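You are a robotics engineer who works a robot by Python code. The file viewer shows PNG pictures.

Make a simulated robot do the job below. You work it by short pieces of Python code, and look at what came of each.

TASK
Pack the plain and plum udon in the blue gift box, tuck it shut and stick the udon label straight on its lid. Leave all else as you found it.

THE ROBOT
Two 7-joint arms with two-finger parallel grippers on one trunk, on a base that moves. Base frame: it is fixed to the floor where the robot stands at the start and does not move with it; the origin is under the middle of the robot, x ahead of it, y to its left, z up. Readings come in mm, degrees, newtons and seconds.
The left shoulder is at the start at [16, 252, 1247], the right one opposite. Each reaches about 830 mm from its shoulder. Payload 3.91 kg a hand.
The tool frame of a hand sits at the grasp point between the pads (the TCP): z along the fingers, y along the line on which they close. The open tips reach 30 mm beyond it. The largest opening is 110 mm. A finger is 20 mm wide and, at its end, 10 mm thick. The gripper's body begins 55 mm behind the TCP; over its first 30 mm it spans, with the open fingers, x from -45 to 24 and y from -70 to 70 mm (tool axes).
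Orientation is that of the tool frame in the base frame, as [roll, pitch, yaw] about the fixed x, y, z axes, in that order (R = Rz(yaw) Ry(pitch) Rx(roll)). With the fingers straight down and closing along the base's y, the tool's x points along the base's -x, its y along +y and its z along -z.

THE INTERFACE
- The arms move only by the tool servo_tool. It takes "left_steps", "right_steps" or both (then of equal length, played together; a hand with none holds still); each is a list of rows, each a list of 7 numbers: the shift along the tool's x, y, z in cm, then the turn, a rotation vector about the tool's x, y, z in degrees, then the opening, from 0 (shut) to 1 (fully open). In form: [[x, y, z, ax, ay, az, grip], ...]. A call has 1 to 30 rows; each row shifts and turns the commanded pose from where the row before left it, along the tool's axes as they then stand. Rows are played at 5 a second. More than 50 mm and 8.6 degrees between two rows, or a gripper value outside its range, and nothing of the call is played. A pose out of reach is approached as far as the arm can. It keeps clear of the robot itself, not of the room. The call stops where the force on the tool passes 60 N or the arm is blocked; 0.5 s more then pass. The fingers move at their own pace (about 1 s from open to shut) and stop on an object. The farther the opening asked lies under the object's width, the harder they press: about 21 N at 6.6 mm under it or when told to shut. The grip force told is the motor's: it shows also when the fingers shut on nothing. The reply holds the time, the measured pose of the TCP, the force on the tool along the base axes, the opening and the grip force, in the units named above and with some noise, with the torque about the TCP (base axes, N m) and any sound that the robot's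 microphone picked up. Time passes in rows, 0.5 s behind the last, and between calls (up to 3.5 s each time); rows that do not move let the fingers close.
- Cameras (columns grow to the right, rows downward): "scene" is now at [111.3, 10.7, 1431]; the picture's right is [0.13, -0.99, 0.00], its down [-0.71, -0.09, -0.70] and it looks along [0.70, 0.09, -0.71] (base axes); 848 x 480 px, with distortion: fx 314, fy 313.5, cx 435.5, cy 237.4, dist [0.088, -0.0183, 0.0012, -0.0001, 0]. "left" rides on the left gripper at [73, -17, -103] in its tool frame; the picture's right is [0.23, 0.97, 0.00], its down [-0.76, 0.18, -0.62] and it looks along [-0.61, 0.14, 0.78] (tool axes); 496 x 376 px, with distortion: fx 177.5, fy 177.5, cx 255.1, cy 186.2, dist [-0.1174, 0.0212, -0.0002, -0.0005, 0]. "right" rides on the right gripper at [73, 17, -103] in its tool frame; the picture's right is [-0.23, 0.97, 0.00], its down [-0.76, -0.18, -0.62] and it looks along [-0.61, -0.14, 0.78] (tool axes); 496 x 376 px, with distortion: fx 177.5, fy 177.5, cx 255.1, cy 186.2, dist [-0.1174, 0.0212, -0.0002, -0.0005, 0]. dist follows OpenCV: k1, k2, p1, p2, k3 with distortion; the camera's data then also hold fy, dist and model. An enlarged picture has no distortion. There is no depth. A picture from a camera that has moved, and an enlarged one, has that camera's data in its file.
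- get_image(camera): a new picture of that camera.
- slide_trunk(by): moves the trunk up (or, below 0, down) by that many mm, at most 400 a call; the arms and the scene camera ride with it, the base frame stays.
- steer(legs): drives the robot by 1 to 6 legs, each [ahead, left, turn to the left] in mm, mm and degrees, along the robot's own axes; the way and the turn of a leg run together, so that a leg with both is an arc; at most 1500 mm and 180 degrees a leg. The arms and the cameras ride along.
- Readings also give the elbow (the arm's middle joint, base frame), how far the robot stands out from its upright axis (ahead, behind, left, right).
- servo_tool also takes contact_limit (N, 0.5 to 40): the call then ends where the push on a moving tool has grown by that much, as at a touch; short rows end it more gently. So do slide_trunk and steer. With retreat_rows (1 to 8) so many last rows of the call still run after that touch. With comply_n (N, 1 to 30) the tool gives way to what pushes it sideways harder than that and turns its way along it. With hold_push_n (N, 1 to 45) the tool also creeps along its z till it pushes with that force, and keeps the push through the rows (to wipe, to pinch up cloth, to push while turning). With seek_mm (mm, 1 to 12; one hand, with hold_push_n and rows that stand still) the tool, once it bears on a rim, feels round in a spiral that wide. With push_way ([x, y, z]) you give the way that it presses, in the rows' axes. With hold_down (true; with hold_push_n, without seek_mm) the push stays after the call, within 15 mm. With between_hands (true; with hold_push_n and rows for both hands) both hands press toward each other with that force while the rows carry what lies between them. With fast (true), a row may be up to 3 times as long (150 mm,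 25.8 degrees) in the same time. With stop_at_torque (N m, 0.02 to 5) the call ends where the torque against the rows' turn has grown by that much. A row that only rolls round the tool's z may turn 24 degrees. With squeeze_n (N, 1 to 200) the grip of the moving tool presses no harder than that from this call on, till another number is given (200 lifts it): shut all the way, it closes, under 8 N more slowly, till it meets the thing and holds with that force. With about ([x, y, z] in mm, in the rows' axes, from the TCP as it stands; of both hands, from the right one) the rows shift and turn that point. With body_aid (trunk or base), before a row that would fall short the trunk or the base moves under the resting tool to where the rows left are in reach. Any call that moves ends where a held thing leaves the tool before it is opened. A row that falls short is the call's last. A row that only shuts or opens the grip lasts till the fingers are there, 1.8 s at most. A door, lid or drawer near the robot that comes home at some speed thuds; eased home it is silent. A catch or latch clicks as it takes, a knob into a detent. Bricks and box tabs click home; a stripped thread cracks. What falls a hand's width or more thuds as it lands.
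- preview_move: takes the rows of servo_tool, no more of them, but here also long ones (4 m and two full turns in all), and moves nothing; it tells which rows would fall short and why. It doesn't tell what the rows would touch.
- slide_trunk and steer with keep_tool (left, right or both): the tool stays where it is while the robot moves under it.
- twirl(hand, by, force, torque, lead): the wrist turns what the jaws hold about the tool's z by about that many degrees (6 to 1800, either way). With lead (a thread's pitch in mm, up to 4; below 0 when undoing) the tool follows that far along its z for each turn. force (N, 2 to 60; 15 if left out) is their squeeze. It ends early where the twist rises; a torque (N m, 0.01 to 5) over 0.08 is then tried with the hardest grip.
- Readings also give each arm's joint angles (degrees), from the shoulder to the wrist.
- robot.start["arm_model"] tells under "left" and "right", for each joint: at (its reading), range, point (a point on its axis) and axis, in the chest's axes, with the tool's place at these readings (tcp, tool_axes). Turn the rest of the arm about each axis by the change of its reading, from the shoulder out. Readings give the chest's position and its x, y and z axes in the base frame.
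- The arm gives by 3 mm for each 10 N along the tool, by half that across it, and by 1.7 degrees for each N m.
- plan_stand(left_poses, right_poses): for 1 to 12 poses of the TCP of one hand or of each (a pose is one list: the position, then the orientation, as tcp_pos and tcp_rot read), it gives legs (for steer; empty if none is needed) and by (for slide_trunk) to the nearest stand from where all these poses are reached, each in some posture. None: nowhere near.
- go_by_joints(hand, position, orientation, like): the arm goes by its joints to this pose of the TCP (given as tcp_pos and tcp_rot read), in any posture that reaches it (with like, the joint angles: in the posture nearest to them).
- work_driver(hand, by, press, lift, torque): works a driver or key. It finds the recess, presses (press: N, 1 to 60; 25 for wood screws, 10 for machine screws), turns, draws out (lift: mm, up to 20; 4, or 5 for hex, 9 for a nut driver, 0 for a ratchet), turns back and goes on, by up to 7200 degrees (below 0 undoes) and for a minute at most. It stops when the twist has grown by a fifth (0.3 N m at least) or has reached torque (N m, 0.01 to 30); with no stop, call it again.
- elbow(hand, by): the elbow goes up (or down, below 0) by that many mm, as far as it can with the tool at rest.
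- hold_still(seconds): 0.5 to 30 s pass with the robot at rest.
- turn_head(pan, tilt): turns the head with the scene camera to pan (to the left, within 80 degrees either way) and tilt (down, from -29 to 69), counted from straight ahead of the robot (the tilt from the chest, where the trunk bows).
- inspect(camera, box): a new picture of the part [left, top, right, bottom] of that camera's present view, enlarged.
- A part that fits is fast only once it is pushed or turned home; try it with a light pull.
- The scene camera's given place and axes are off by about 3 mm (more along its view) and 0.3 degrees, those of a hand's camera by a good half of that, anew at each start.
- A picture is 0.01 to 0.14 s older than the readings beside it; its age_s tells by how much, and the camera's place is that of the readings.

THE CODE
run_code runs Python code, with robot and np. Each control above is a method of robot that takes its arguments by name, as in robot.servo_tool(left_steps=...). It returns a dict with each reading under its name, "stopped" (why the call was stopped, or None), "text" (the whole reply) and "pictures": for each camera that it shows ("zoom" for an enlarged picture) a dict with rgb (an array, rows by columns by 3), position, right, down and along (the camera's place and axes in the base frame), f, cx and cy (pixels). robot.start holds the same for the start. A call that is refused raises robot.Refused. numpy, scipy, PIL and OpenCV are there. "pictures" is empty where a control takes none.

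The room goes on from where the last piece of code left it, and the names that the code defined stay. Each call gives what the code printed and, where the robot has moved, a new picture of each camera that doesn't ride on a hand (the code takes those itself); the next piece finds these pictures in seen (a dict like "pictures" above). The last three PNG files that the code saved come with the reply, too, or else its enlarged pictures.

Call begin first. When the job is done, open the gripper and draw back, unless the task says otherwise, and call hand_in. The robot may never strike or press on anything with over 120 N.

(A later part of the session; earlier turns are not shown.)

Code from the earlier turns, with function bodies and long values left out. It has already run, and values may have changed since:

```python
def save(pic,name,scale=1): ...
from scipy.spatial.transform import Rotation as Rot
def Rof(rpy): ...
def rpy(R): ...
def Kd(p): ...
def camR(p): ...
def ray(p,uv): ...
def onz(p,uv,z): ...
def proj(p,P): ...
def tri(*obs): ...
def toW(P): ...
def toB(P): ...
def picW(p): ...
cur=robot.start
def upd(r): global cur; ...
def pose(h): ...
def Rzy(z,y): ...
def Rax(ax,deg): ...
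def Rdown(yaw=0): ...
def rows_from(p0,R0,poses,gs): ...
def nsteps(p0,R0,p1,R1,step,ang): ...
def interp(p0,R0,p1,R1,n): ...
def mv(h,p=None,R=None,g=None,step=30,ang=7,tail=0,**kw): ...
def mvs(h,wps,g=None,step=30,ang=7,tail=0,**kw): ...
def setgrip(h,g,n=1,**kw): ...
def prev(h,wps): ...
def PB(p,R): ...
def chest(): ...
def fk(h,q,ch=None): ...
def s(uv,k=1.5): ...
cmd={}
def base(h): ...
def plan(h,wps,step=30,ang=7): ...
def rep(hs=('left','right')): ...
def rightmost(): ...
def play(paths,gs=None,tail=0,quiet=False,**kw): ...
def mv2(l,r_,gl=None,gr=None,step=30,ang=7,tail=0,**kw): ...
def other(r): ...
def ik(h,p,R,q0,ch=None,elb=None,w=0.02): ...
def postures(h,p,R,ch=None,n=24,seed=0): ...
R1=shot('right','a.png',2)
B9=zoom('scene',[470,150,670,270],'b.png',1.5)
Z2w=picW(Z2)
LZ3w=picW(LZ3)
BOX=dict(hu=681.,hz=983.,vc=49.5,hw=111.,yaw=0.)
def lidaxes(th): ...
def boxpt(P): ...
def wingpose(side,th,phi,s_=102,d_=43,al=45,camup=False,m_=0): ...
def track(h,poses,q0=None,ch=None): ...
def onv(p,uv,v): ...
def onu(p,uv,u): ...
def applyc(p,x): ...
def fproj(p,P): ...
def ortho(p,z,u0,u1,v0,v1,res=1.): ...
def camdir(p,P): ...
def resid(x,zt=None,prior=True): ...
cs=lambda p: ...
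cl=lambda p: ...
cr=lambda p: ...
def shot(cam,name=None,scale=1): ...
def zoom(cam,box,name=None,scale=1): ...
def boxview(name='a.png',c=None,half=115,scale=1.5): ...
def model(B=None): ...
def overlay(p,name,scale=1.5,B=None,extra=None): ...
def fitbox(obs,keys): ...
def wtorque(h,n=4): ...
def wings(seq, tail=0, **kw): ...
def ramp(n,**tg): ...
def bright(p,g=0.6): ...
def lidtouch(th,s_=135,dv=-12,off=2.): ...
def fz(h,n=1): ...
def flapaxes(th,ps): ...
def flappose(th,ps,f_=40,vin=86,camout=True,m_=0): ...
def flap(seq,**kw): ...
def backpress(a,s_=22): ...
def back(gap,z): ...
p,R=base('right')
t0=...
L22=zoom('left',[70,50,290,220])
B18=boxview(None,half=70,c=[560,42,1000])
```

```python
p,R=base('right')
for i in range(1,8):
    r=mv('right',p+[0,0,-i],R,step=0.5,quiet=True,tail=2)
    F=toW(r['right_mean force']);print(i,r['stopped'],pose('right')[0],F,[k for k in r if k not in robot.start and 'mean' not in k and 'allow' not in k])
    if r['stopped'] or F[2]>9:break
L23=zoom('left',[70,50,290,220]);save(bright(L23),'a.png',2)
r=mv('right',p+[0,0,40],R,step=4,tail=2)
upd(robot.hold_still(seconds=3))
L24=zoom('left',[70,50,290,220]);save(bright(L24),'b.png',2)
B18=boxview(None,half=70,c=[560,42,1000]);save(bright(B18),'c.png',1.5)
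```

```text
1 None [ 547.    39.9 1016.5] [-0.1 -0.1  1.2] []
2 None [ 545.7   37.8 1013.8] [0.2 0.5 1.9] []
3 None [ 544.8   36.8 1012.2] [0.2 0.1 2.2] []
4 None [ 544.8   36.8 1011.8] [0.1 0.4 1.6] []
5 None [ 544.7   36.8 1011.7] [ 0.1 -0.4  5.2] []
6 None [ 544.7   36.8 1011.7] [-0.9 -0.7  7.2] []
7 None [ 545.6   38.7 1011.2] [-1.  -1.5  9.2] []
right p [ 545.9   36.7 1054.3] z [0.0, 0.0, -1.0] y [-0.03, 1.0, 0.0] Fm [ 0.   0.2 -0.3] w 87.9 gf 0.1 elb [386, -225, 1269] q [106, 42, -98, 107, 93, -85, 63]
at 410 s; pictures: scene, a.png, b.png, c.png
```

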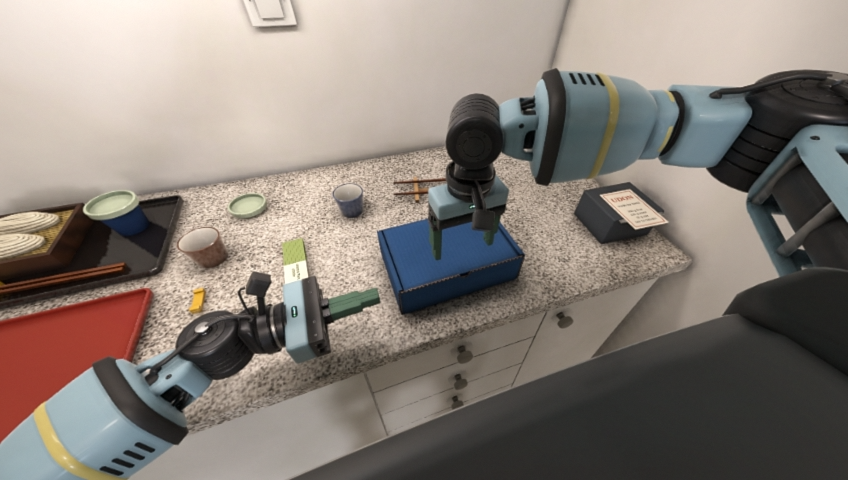

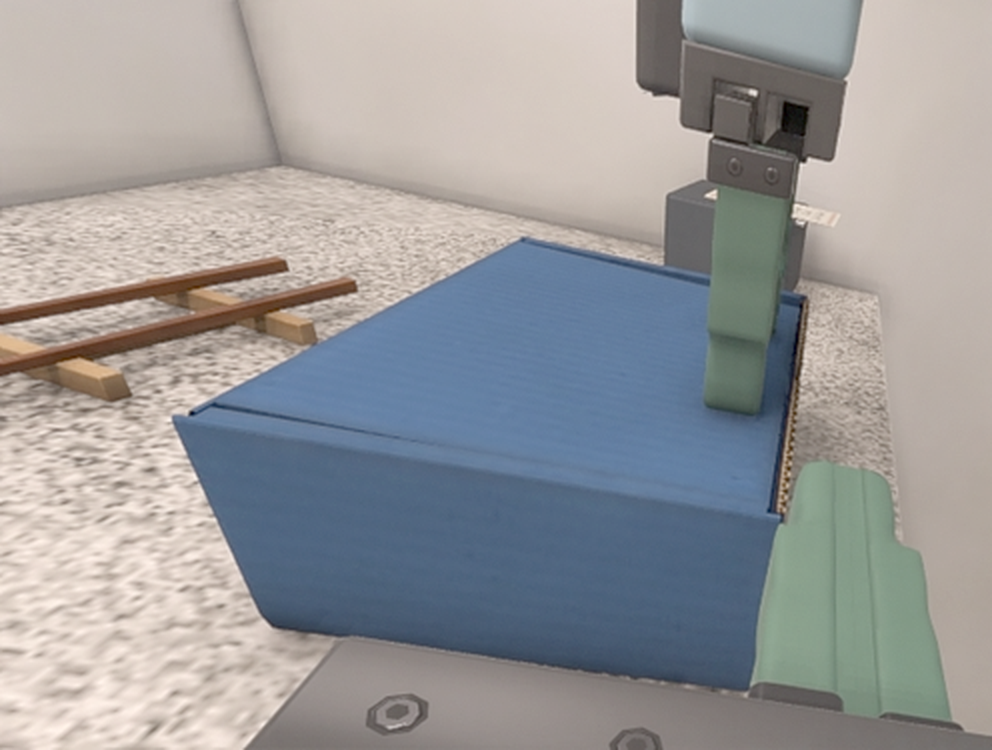

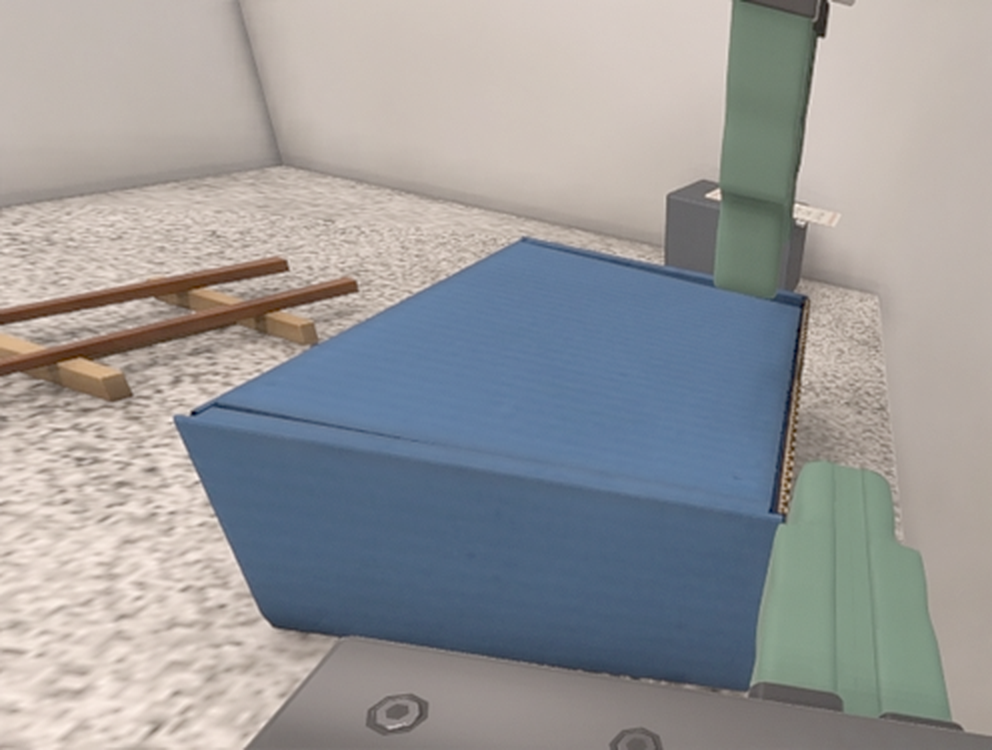

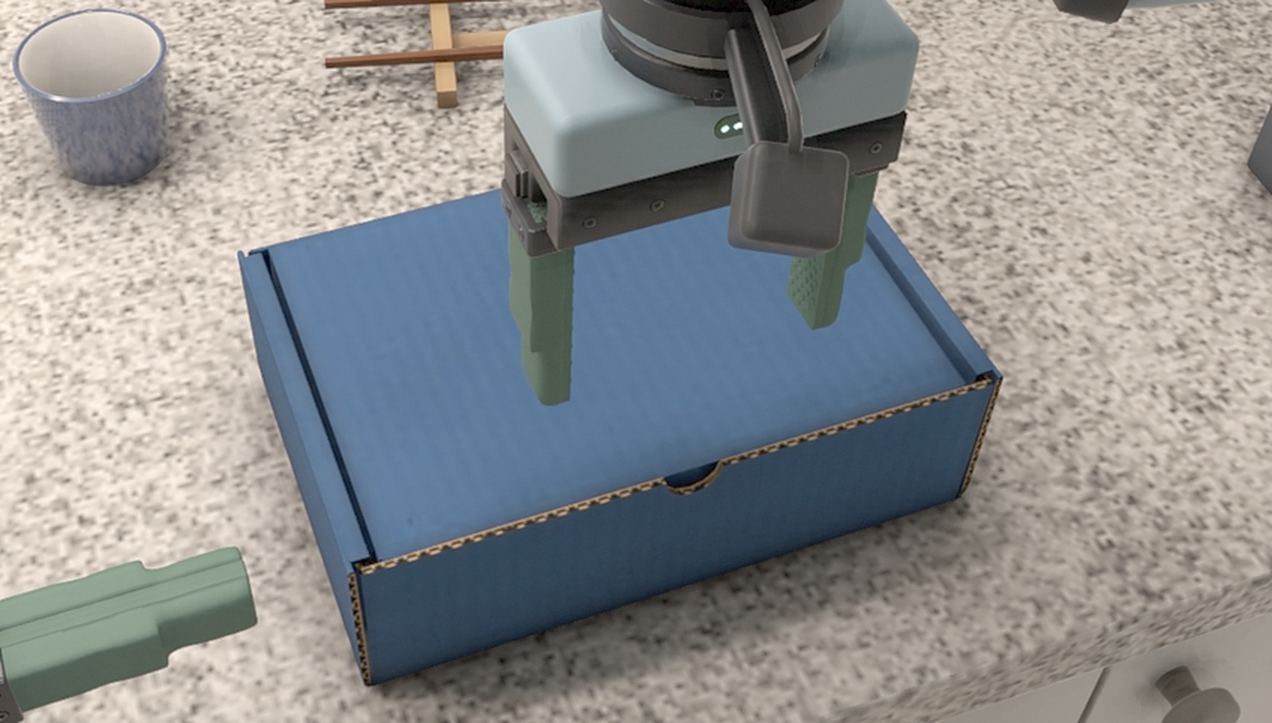

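```python
mv('right',[520,0,1110],Rdown(0),step=20,g=0.3)
p,R=base('left')
mv('left',[490,300,1100],R,step=20)
upd(robot.turn_head(pan=-42,tilt=42))
S=shot('scene');uv=proj(S,[575,-365,975])[0]
Q1=zoom('scene',[uv[0]-55,uv[1]-45,uv[0]+55,uv[1]+45],'a.png',1.5)
c,A=chest();print(c)
Rl=Rzy([np.cos(np.radians(-3.7)),np.sin(np.radians(-3.7)),0],[0,0,1]);print(Rl)
ch=(np.array([-62,205,c[2]]),A)
print('pick');o=postures('right',[505,-360,985],Rl,ch,n=20)
Rp=Rzy([1,0,-0.3],[0,0,1])
print('place');o=postures('right',[535,42,1005],Rp,(np.array([0,160,c[2]]),A),n=20)
```

```text
right p [ 518.    -0.7 1111.1] z [0.01, 0.0, -1.0] y [-0.0, 1.0, 0.0] F [0.  1.3 0.2] w 48.2 gf 0.1 elb [351, -262, 1296] q [113, 51, -95, 114, 99, -90, 63]
left p [ 490.6  300.9 1098.9] z [0.03, -1.0, -0.0] y [-1.0, -0.03, -0.03] F [-0.6 -0.6  0. ] w 0.0 gf 16.2 elb [289, 731, 1098] q [55, 53, -61, 116, -32, 33, -87]
[ 101.7  228.7 1250.8]
[[ 0.1  0.   1. ]
 [ 1.   0.  -0.1]
 [-0.   1.   0. ]]
pick
  q [36, 8, 49, 78, 67, -47, 14] elb [113, -117, 959]
  q [23, 24, 26, 78, -95, 27, -158] elb [49, -194, 961]
  q [23, 25, 25, 78, -94, 26, -157] elb [47, -197, 962]
  q [39, 6, 54, 78, 63, -51, 12] elb [128, -103, 965]
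  q [22, 27, 22, 78, -91, 23, -157] elb [41, -207, 966]
  q [41, 4, 57, 78, -119, 54, -170] elb [137, -96, 969]
  q [18, 38, 9, 78, 109, -11, 16] elb [21, -254, 993]
  q [18, 38, 8, 78, 111, -11, 15] elb [21, -257, 995]
  q [18, 46, -1, 78, -16, 5, 151] elb [15, -284, 1019]
  q [18, 48, -4, 78, -162, -5, -60] elb [15, -293, 1028]
  q [18, 52, -10, 78, 55, 8, 88] elb [15, -306, 1044]
  q [24, 61, -27, 78, -97, -17, -109] elb [23, -331, 1084]
  q [25, 62, -30, 78, -95, -19, -109] elb [25, -334, 1089]
  q [53, 71, -75, 78, -79, -34, -107] elb [56, -352, 1152]
  q [64, 71, -89, 78, 105, 37, 74] elb [66, -353, 1167]
  q [64, 71, -89, 78, -75, -37, -106] elb [66, -353, 1167]
  q [74, 71, -103, 78, 107, 41, 76] elb [76, -352, 1180]
  q [79, 71, -110, 78, -71, -42, -103] elb [81, -351, 1186]
  q [87, 69, -121, 78, 112, 46, 78] elb [92, -349, 1198]
place
  q [22, 3, -27, 113, -27, -56, 121] elb [111, -95, 926]
  q [24, 6, -29, 113, 153, 58, -55] elb [119, -111, 929]
  q [25, 8, -31, 113, 153, 59, -52] elb [126, -123, 932]
  q [14, -21, -9, 113, -23, -45, 90] elb [68, 32, 940]
  q [36, 21, -46, 113, 156, 67, -34] elb [172, -190, 966]
  q [47, 28, -61, 113, -21, -72, 159] elb [211, -227, 1009]
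  q [50, 30, -65, 113, -20, -73, 163] elb [222, -235, 1023]
  q [80, 33, -100, 113, -10, -80, -170] elb [293, -251, 1137]
  q [80, 33, -100, 113, -10, -80, -170] elb [293, -251, 1137]
  q [89, 31, -111, 113, -6, -82, -161] elb [311, -240, 1178]
at 414 s; pictures: scene, a.png
```

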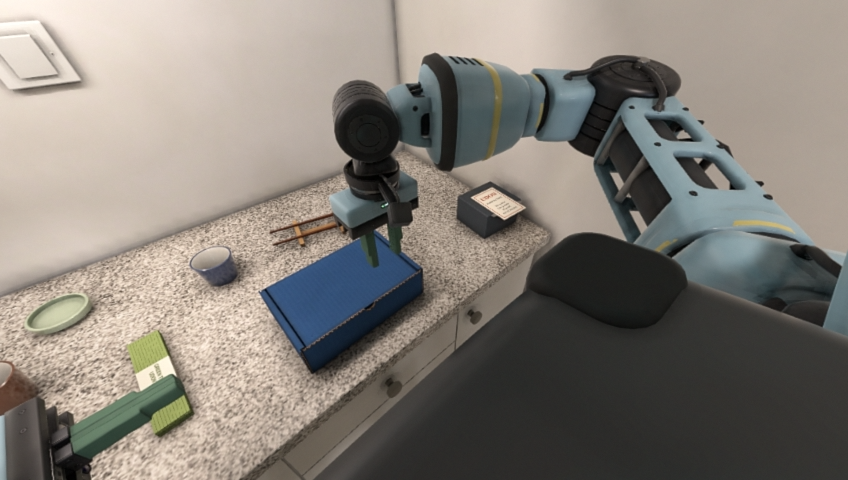

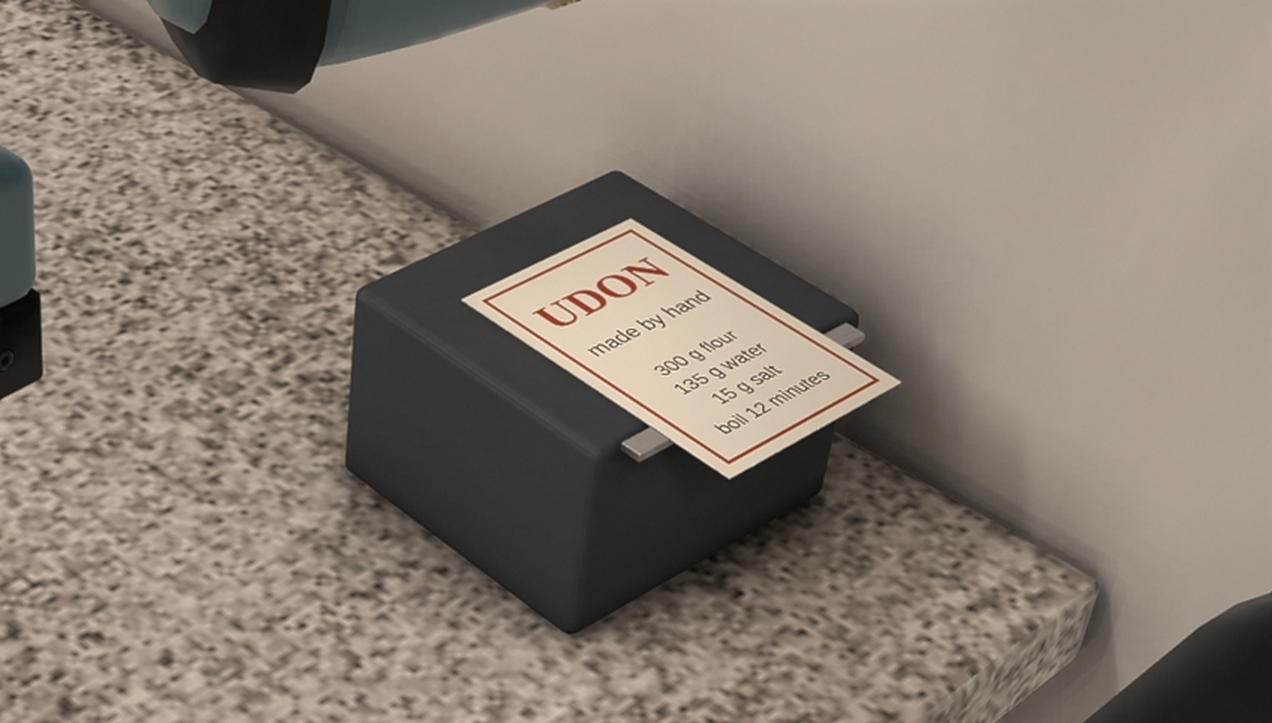

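```python
LAB={}
for n,o in dict(TL=[(Q1,s((461,300))),(cr(R1),s((337,366),2)),(cs(B9),s((796,291))),(cs(Z2w),(438,168)),(cl(LZ3w),(320,268))],
  TR=[(Q1,s((632,218))),(cs(B9),s((962,242))),(cs(Z2w),(577,157)),(cl(LZ3w),(204,271))],
  BL=[(Q1,s((730,479))),(cr(R1),s((196,388),2)),(cs(B9),s((1031,507))),(cs(Z2w),(515,319)),(cl(LZ3w),(194,108))],
  BR=[(Q1,s((902,382))),(cs(B9),s((1210,448))),(cl(LZ3w),(56,112))],
  barL=[(Q1,s((639,455))),(cs(B9),s((946,468))),(cl(LZ3w),(250,146))]).items():
    X,e=tri(*o);LAB[n]=X;print(n,X,e)
for z in(984,):
    print([onz(Q1,s(uv),z) for uv in[(461,300),(632,218),(730,479),(902,382),(639,455),(864,334)]])
print(onz(Q1,s((346,467)),910),onz(Q1,s((571,634)),910),onz(Q1,s((1097,580)),910))
```

```text
TL [ 629.  -334.3  985.3] [1.7, 0.9, 0.8, 0.7, 1.6]
TR [ 624.6 -412.   984.7] [1.5, 0.2, 0.7, 1.1]
BL [ 516.  -327.6  984.4] [2.0, 0.6, 0.7, 0.7, 1.6]
BR [ 514.7 -415.4  976.1] [0.4, 0.6, 0.4]
barL [ 547.3 -329.7  972.5] [0.7, 0.9, 1.2]
[array([ 628.8, -336.7,  984. ]), array([ 623.9, -413.6,  984. ]), array([ 514.7, -329.3,  984. ]), array([ 509.8, -405.7,  984. ]), array([ 539.6, -318.1,  984. ]), array([ 532.8, -417.5,  984. ])]
[ 656.3 -317.8  910. ] [ 549.6 -311.6  910. ] [ 454.2 -458.1  910. ]
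at 414 s; pictures: none, as the robot has not moved
```

```python
p,R=base('left')
mv('left',[490,300,1130],Rzy([0,-1,-0.5],[-1,0,0]),step=20)
r=other(robot.steer(legs=[[-165,-10,0]]));rep();print(rightmost(),toW([*cur['robot x, y, heading'][:2],0]))
upd(robot.turn_head(pan=-35,tilt=38))
Rf=Rzy([1,0,-0.15],[0,1,0])
prev('right',[([390,-80,1090],Rzy([1,0,-1],[0,1,0])),([410,-150,1050],Rf)])
mv('right',[390,-80,1090],Rzy([1,0,-1],[0,1,0]),step=20,ang=6);print(rightmost())
mv('right',[410,-150,1060],Rf,step=20,ang=6);print(rightmost())
r=upd(robot.elbow(hand='right',by=-250));rep('right');print(rightmost())
```

```text
left p [ 490.6  300.8 1128.9] z [-0.0, -0.9, -0.44] y [-1.0, 0.0, 0.0] F [ 0.2 -0.2  0.2] w 0.0 gf 16.7 elb [333, 737, 1210] q [90, 55, -83, 120, -57, 37, -45]
left p [ 325.6  290.6 1128.4] z [-0.0, -0.9, -0.44] y [-1.0, -0.0, 0.0] F [ 0.6 -0.  -0.1] w 0.0 gf 16.6 elb [170, 725, 1208] q [90, 55, -83, 120, -57, 37, -45]
right p [ 351.   -11.3 1110. ] z [0.0, -0.0, -1.0] y [0.0, 1.0, 0.0] F [-0.3 -0.5 -0.1] w 32.5 gf 0.0 elb [186, -271, 1295] q [113, 50, -96, 114, 98, -90, 63]
-341.2564311394268 [-62.1 215.7   0. ]
every row is in reach
right p [ 389.7  -79.3 1089.8] z [0.71, 0.0, -0.7] y [-0.0, 1.0, 0.0] F [-0.8 -0.2  0.1] w 32.5 gf 0.1 elb [90, -335, 1247] q [104, 71, -98, 134, 44, -68, 73]
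-408.28644957046123
right p [ 411.3 -149.8 1060.9] z [0.99, 0.0, -0.14] y [-0.0, 1.0, -0.0] F [-0.1 -0.2  0.8] w 32.5 gf 0.0 elb [31, -357, 1214] q [83, 80, -104, 128, -30, -53, 112]
!! rightmost -429.28644957046123
-429.28644957046123
right p [ 410.3 -149.8 1060.6] z [0.99, 0.0, -0.15] y [-0.0, 1.0, -0.0] F [0.9 0.  0.1] w 32.5 gf 0.1 elb [-51, -268, 1013] q [2, 45, 0, 129, 0, -38, 46]
extra {'right hand out of reach, approached as far as the arm can': 'row 1'}
-353.28644957046123
at 426 s; pictures: scene
```

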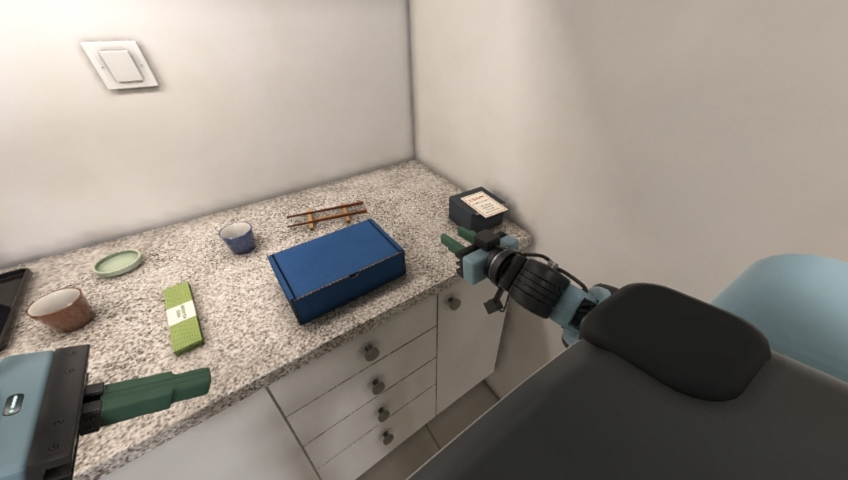

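```python
LYAW=-3.65
def Rlab(pitch=0,yaw=LYAW): return Rax([0,0,1],yaw)@Rax([0,1,0],pitch)@Rzy([1,0,0],[0,0,1])
LN=np.array([513.,-366.7,985.]);LDIR=Rlab()[:,2]
def labpose(tipin,dz=0,pitch=0):
    R=Rlab(pitch);return LN+LDIR*tipin+[0,0,dz]-30*R[:,2],R
mv('right',[420,-170,1030],Rlab(),step=20,ang=7);print(rightmost())
r=upd(robot.elbow(hand='right',by=-60));rep('right')
for q in([425,-240,1010],[430,-300,1000],labpose(-40)[0]):
    r=mv('right',q,Rlab(),step=15,contact_limit=8);print(rightmost())
    if r['stopped'] or rightmost()<-432:break
upd(robot.hold_still(seconds=1));rep('right')
R9=shot('right','a.png',2)
R9z=zoom('right',[170,70,340,215],'b.png',2)
```

```text
right p [ 421.3 -169.3 1028.4] z [1.0, -0.06, 0.0] y [-0.0, -0.0, 1.0] F [-0.1  0.1 -0.8] w 32.5 gf 0.1 elb [-52, -112, 922] q [4, 12, 16, 120, 25, -26, 81]
-212.28644957046123
right p [ 421.5 -168.8 1028.5] z [1.0, -0.06, 0.0] y [-0.0, -0.01, 1.0] F [0.7 0.5 0.1] w 32.5 gf 0.0 elb [-48, -86, 915] q [6, 7, 18, 120, 32, -29, 71]
extra {'right hand out of reach, approached as far as the arm can': 'row 1'}
right p [ 426.6 -240.2 1008.9] z [1.0, -0.06, 0.0] y [-0.0, -0.01, 1.0] F [ 0.6  0.2 -0.5] w 32.5 gf 0.1 elb [-56, -159, 936] q [4, 21, 20, 110, 45, -20, 69]
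-285.28644957046123
right p [ 432.7 -300.   999. ] z [1.0, -0.06, 0.0] y [-0.0, -0.01, 1.0] F [-0.5 -0.2  0.1] w 32.5 gf 0.0 elb [-59, -234, 980] q [1, 36, 16, 100, 59, -9, 68]
-351.28644957046123
right p [ 443.4 -362.4  985.2] z [1.0, -0.06, 0.0] y [-0.0, -0.0, 1.0] F [-0.4 -0.2 -0.4] w 32.5 gf 0.1 elb [-41, -314, 1065] q [3, 58, -4, 86, 67, 13, 82]
-412.28644957046123
right p [ 443.4 -362.4  985.1] z [1.0, -0.06, 0.0] y [-0.0, -0.0, 1.0] Fm [0.  0.2 0.1] w 32.5 gf 0.0 elb [-38, -315, 1064] q [3, 58, -4, 86, 67, 13, 82]
at 441 s; pictures: scene, a.png, b.png
```

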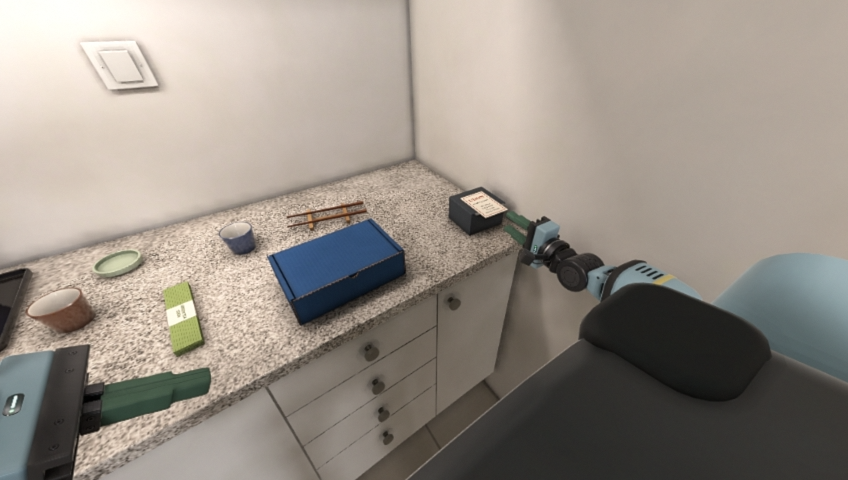

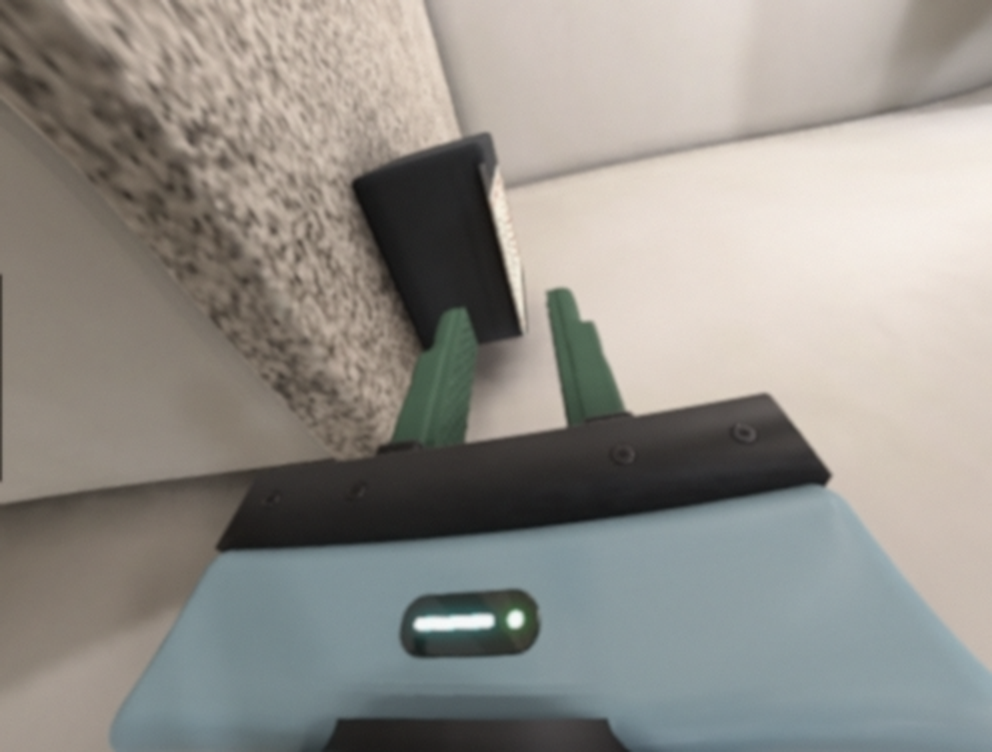

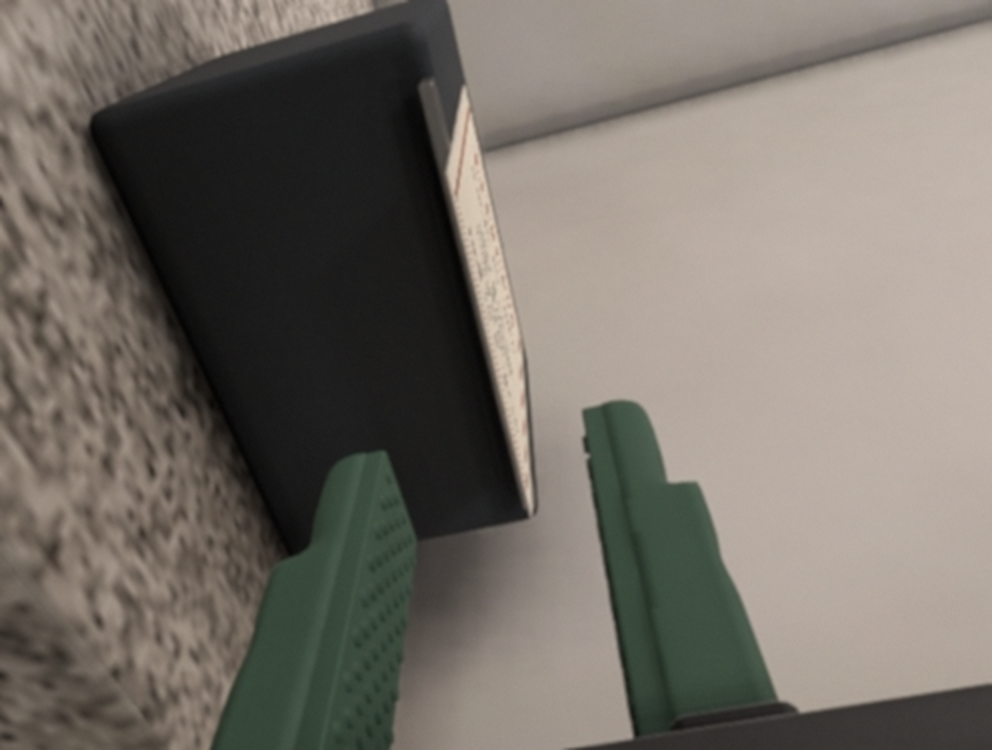

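```python
BLx,e=tri((R9z,s((445,178),2)),(Q1,s((730,479))),(cs(Z2w),(515,319)));print('BL',BLx,e)
BRx,e=tri((R9z,s((528,515),2)),(Q1,s((902,382))),(cs(B9),s((1210,448))));print('BR',BRx,e)
print('TL',tri((R9z,s((465,86),2)),(Q1,s((461,300))),(cs(Z2w),(438,168))))
print('bar',tri((R9z,s((421,83),2)),(Q1,s((639,461)))))
mv('right',*labpose(5),step=8,g=0.22,contact_limit=3,tail=1)
R10z=zoom('right',[170,70,340,215],'b.png',2)
S=shot('scene');uv=proj(S,[540,-365,985])[0]
Q2=zoom('scene',[uv[0]-50,uv[1]-40,uv[0]+50,uv[1]+40],'a.png',1.5)
```

```text
BL [ 514.5 -327.1  985.4] [0.4, 1.0, 1.2]
BR [ 509.4 -402.7  985.6] [1.0, 1.1, 0.4]
TL (array([ 628.2, -335. ,  985.8]), [0.6, 0.8, 1.2])
bar (array([ 538.3, -316.4,  983. ]), [0.5, 0.5])
right p [ 489.9 -362.4  981.9] z [1.0, -0.06, 0.0] y [-0.0, -0.0, 1.0] F [ 0.6  0.8 -0.4] w 24.2 gf 0.1 elb [4, -309, 1067] q [18, 58, -17, 77, 63, 13, 88]
at 444 s; pictures: scene, b.png, a.png
```

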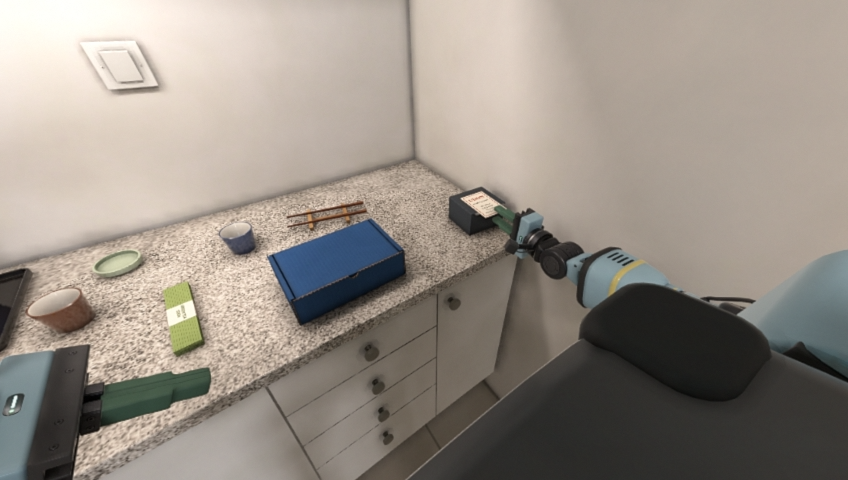

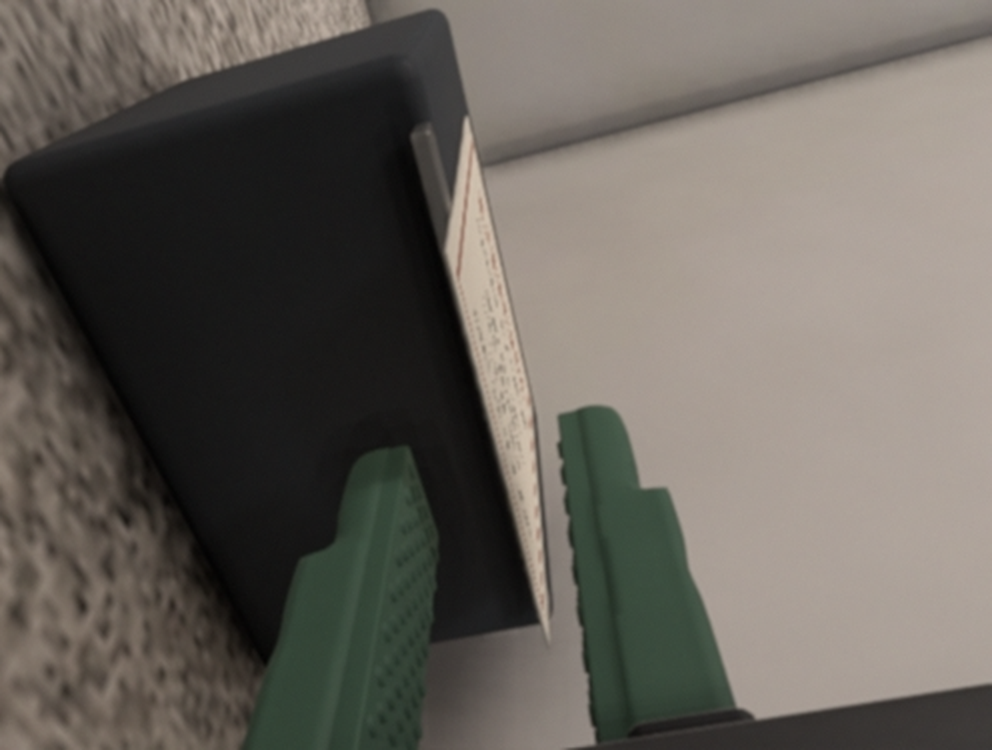

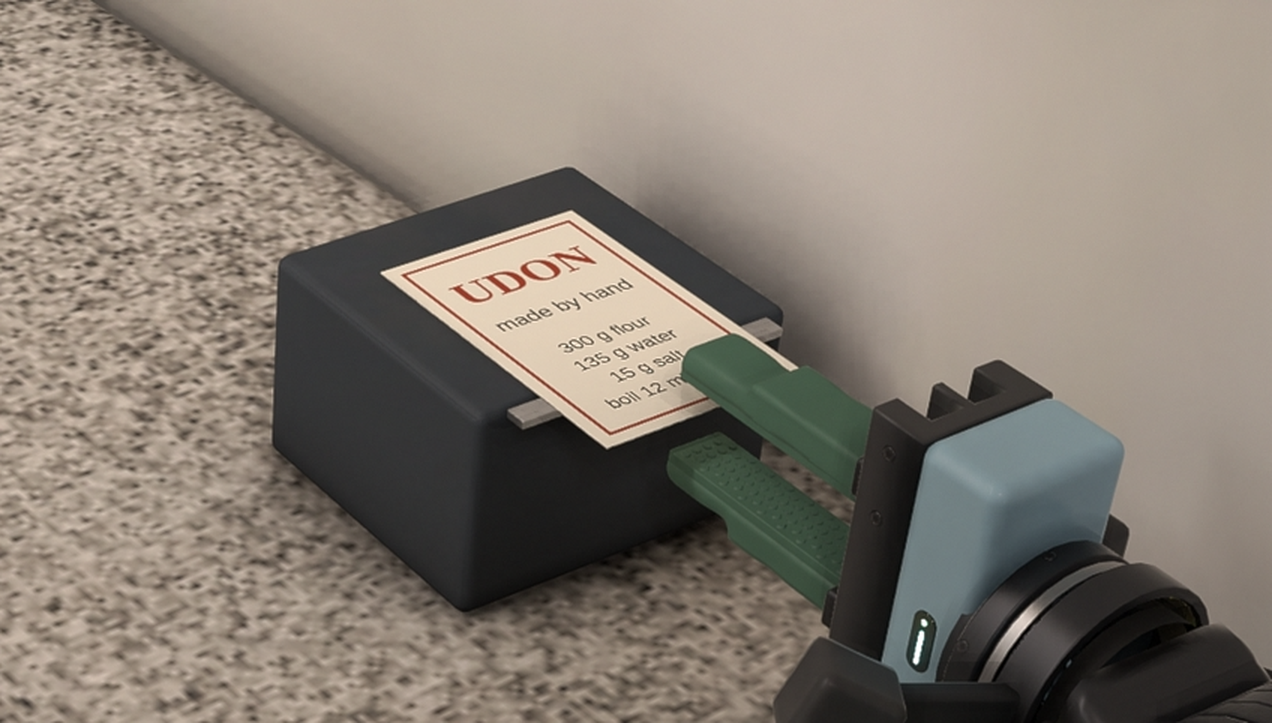

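```python
LN=np.array([512.,-365.,985.4])
def settle(h,p,R,tol=0.8,n=4,**kw):
    for i in range(n):
        q,Q=pose(h);e=np.array(p)-q;w=Rot.from_matrix(R@Q.T).as_rotvec()
        if np.linalg.norm(e)<tol and np.degrees(np.linalg.norm(w))<0.25:break
        b,B=base(h);mv(h,b+e,Rot.from_rotvec(w).as_matrix()@B,step=3,ang=2,tail=2,quiet=True,**kw)
    cmd.pop(h,None);rep(h)
cmd.clear()
settle('right',*labpose(10))
settle('right',*labpose(17),contact_limit=3)
R10z=zoom('right',[170,70,340,215],'b.png',2)
setgrip('right',0.0,n=4,squeeze_n=20)
R11z=zoom('right',[170,70,340,215],'c.png',2)
Q2=zoom('scene',[uv[0]-50,uv[1]-40,uv[0]+50,uv[1]+40],'a.png',1.5)
```

```text
right p [ 492.9 -362.8  984.7] z [1.0, -0.06, 0.0] y [-0.0, -0.0, 1.0] Fm [0.1 0.  0.3] w 24.2 gf 0.1 elb [8, -309, 1069] q [19, 58, -16, 77, 63, 13, 87]
right p [ 497.4 -364.   984.9] z [1.0, -0.06, 0.0] y [-0.0, -0.0, 1.0] Fm [-0.2  0.   0.3] w 24.2 gf 0.1 elb [14, -310, 1068] q [21, 58, -18, 76, 62, 13, 88]
right p [ 497.9 -362.1  985.6] z [1.0, -0.06, 0.0] y [0.0, 0.0, 1.0] Fm [ 0.3 -0.2  1.5] w 0.0 gf 18.7 elb [14, -310, 1068] q [21, 58, -18, 76, 62, 13, 88]
at 451 s; pictures: scene, b.png, c.png, a.png
```

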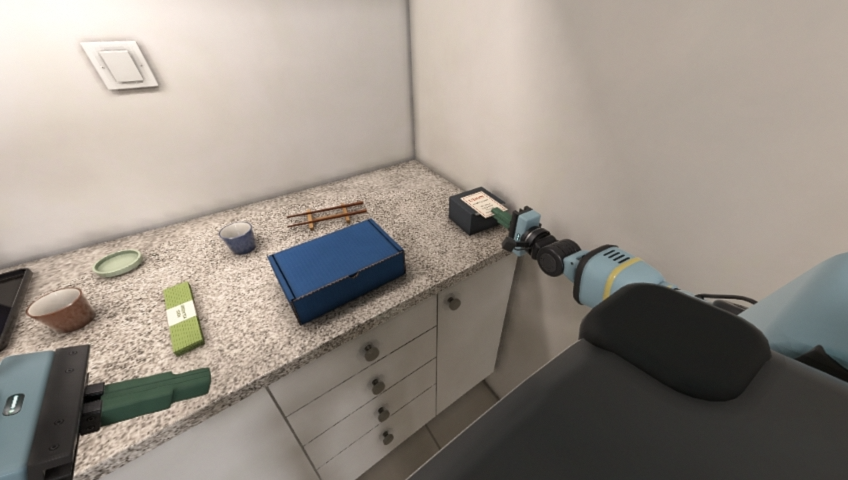

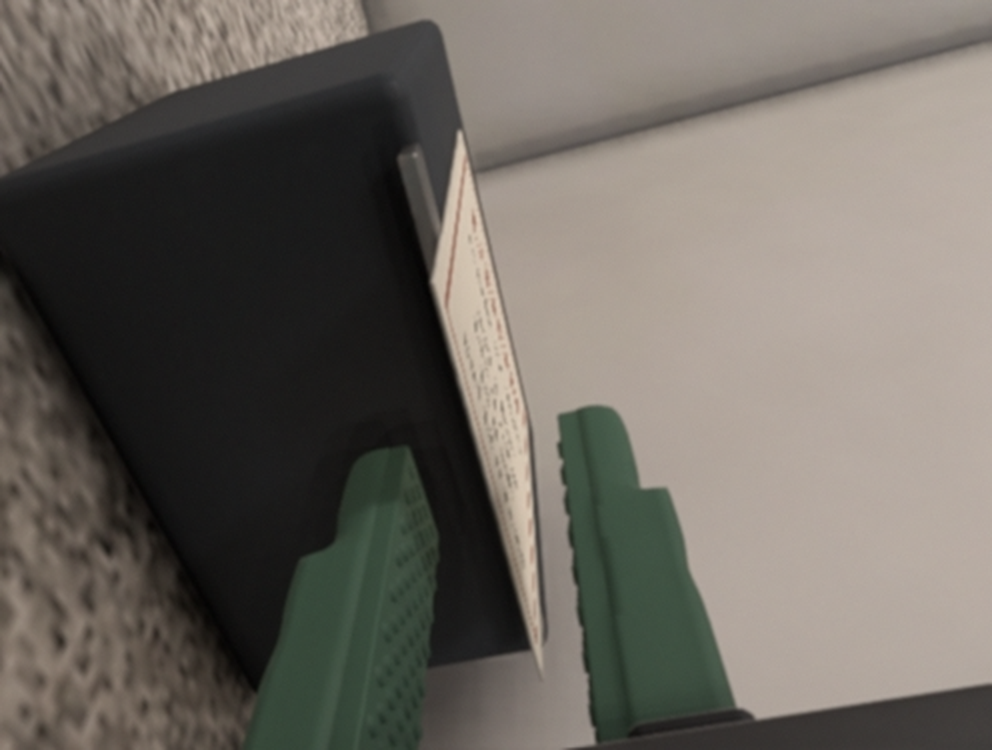

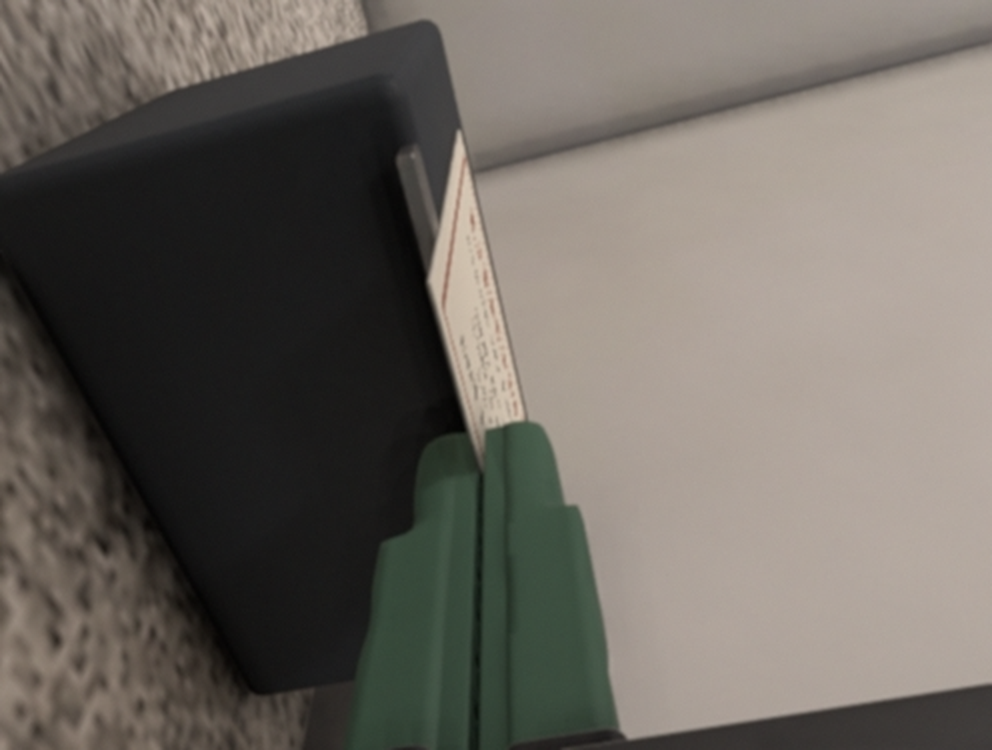

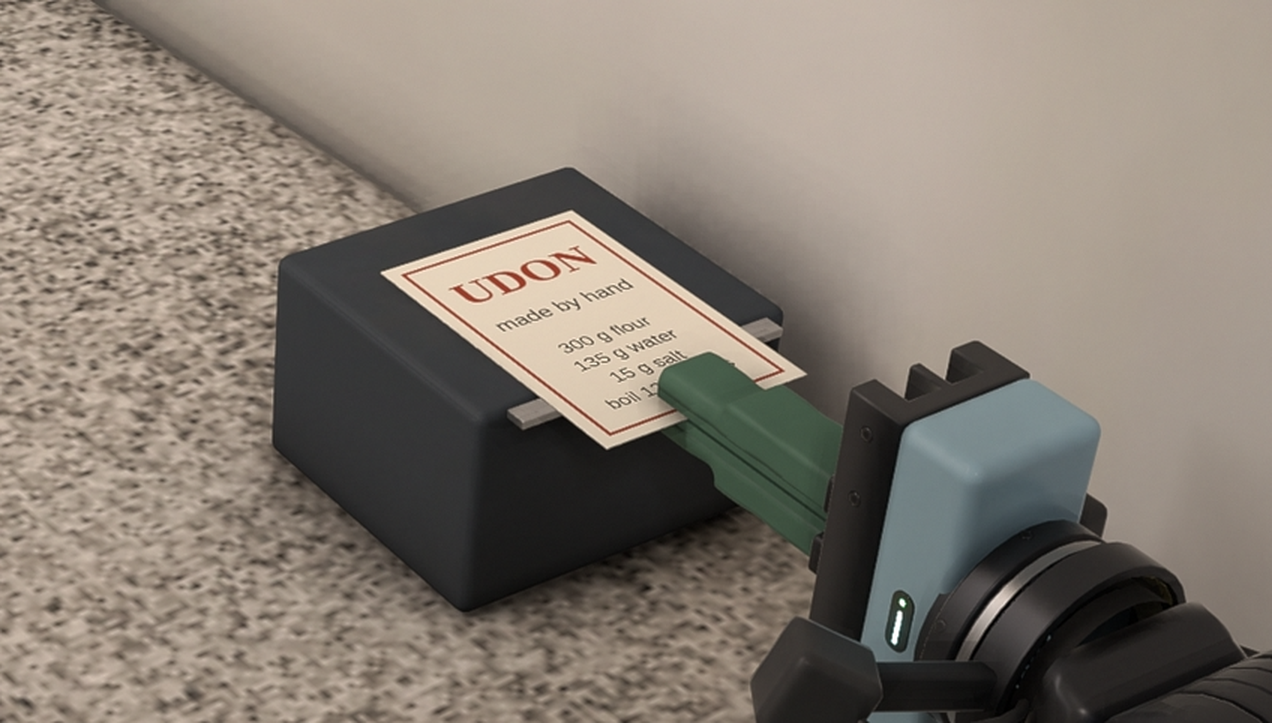

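```python
p0,R0_=pose('right');cmd['right']=(p0,R0_)
far=LN+LDIR*113.5
def peel(a):
    Q=Rax(Rlab()[:,0],a);return far+Q@(p0-far),Q@R0_
for a in(1,2,3.5,5):
    r=mv('right',*peel(a),step=1,ang=0.5,tail=2,quiet=True);print(a,r['stopped'],pose('right')[0],toW(r['right_mean force']),toW(r['right_ft_torque']).round(2).tolist(),r['right_width'])
    if r['stopped'] or np.abs(r['right_mean force']).max()>5:break
R11z=zoom('right',[170,70,340,215],'c.png',2)
Q2=zoom('scene',[uv[0]-50,uv[1]-40,uv[0]+50,uv[1]+40],'a.png',1.5)
```

```text
1 None [ 496.  -361.1  986.9] [0.1 0.6 0.4] [-0.05, -0.05, 0.02] 0.0
2 None [ 498.2 -363.1  987.8] [ 0.1 -0.   0.7] [-0.01, -0.05, 0.0] 0.0
3.5 None [ 496.5 -363.   991.9] [-0.3 -0.1 -0.3] [0.0, -0.02, -0.01] 0.0
5 None [ 497.6 -363.7  994.8] [ 0.2 -0.1  0.3] [-0.0, -0.04, 0.01] 0.0
at 456 s; pictures: scene, c.png, a.png
```

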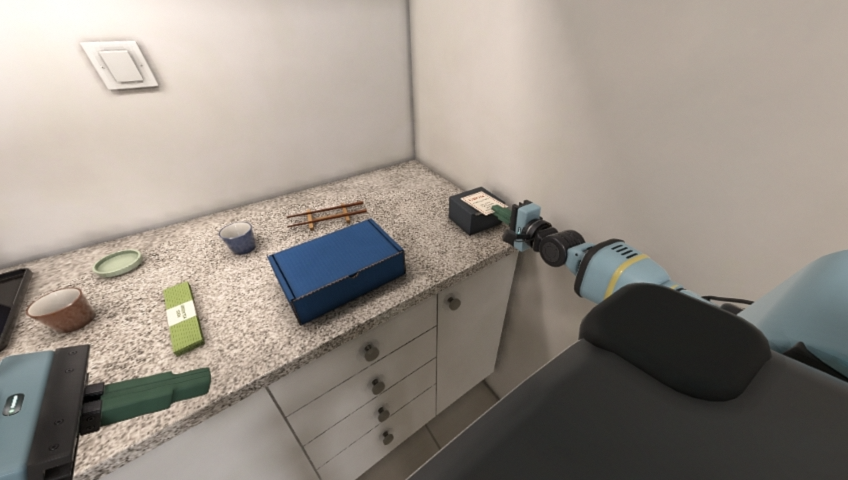

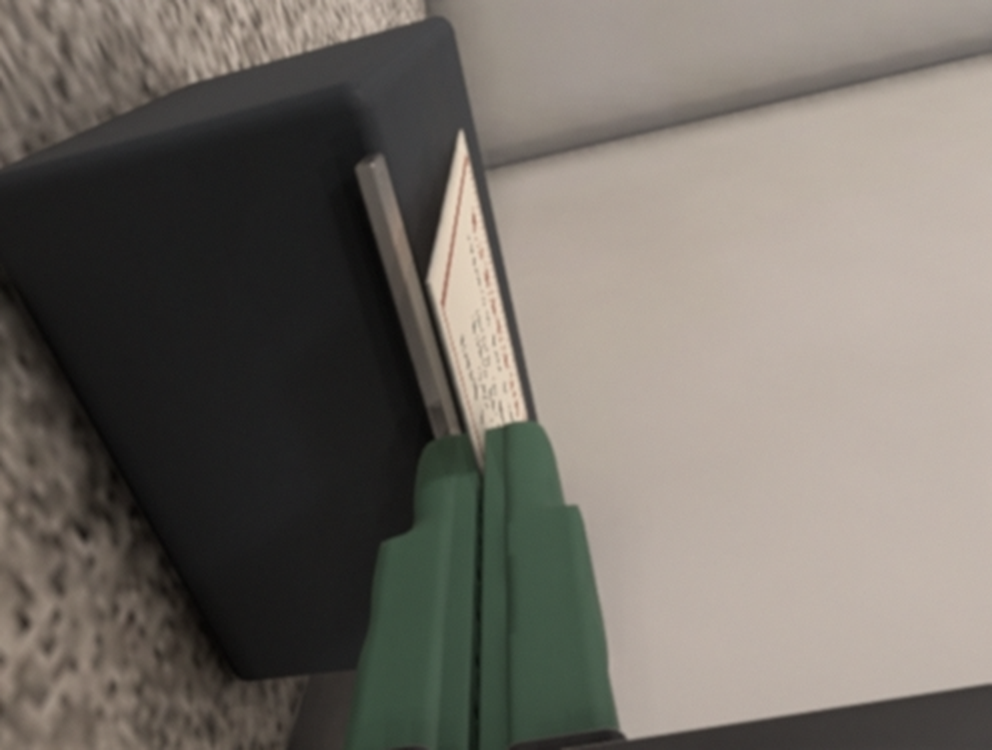

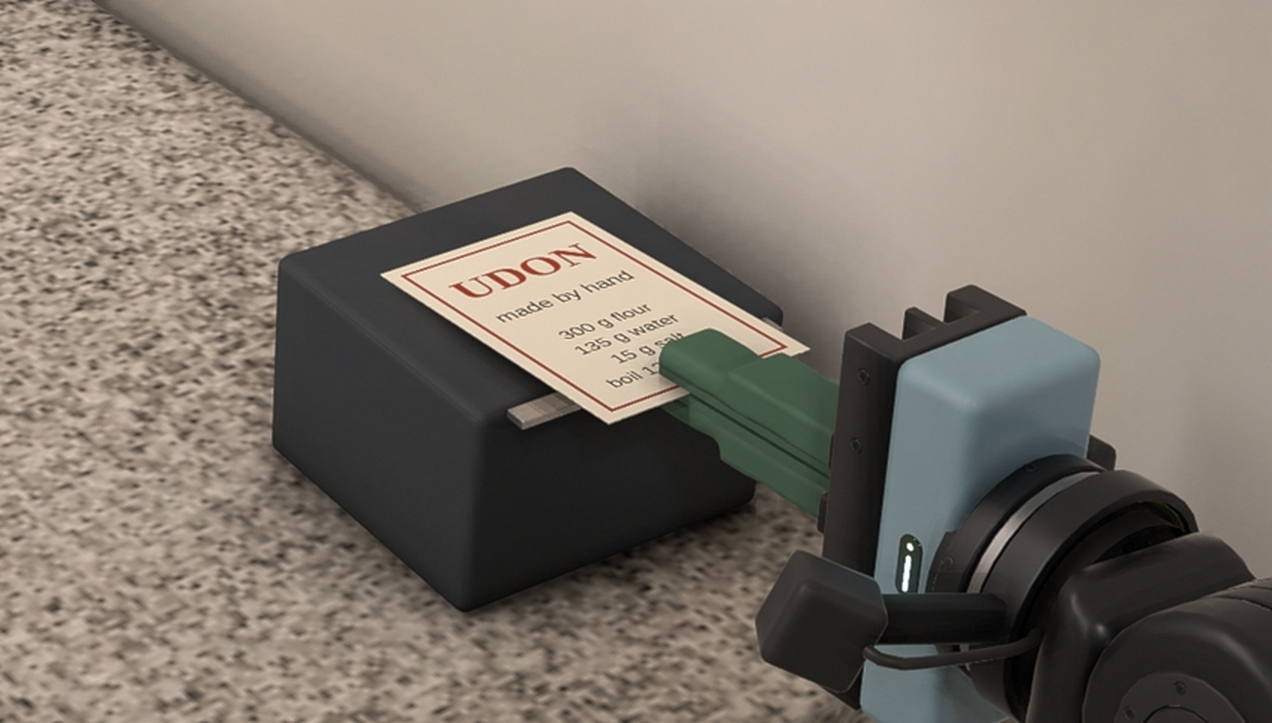

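```python
p,R=base('right')
r=mv('right',p+[0,0,12],R,step=2,tail=2)
r=mv('right',p+[-5,5,55],R,step=6,tail=3)
R11z=zoom('right',[170,70,340,215],'c.png',2)
Q2=zoom('scene',[uv[0]-50,uv[1]-55,uv[0]+50,uv[1]+25],'a.png',1.5)
```

```text
right p [ 496.6 -362.8 1008. ] z [0.99, -0.06, -0.09] y [0.09, -0.0, 1.0] Fm [0.1 0.2 0.3] w 0.0 gf 18.4 elb [6, -307, 1062] q [17, 56, -7, 81, 63, -1, 83]
right p [ 492.6 -358.4 1049.7] z [0.99, -0.06, -0.09] y [0.09, -0.0, 1.0] Fm [ 0.3 -0.   0.3] w 0.0 gf 18.4 elb [0, -297, 1046] q [15, 52, 5, 88, 58, -12, 84]
at 460 s; pictures: scene, c.png, a.png
```

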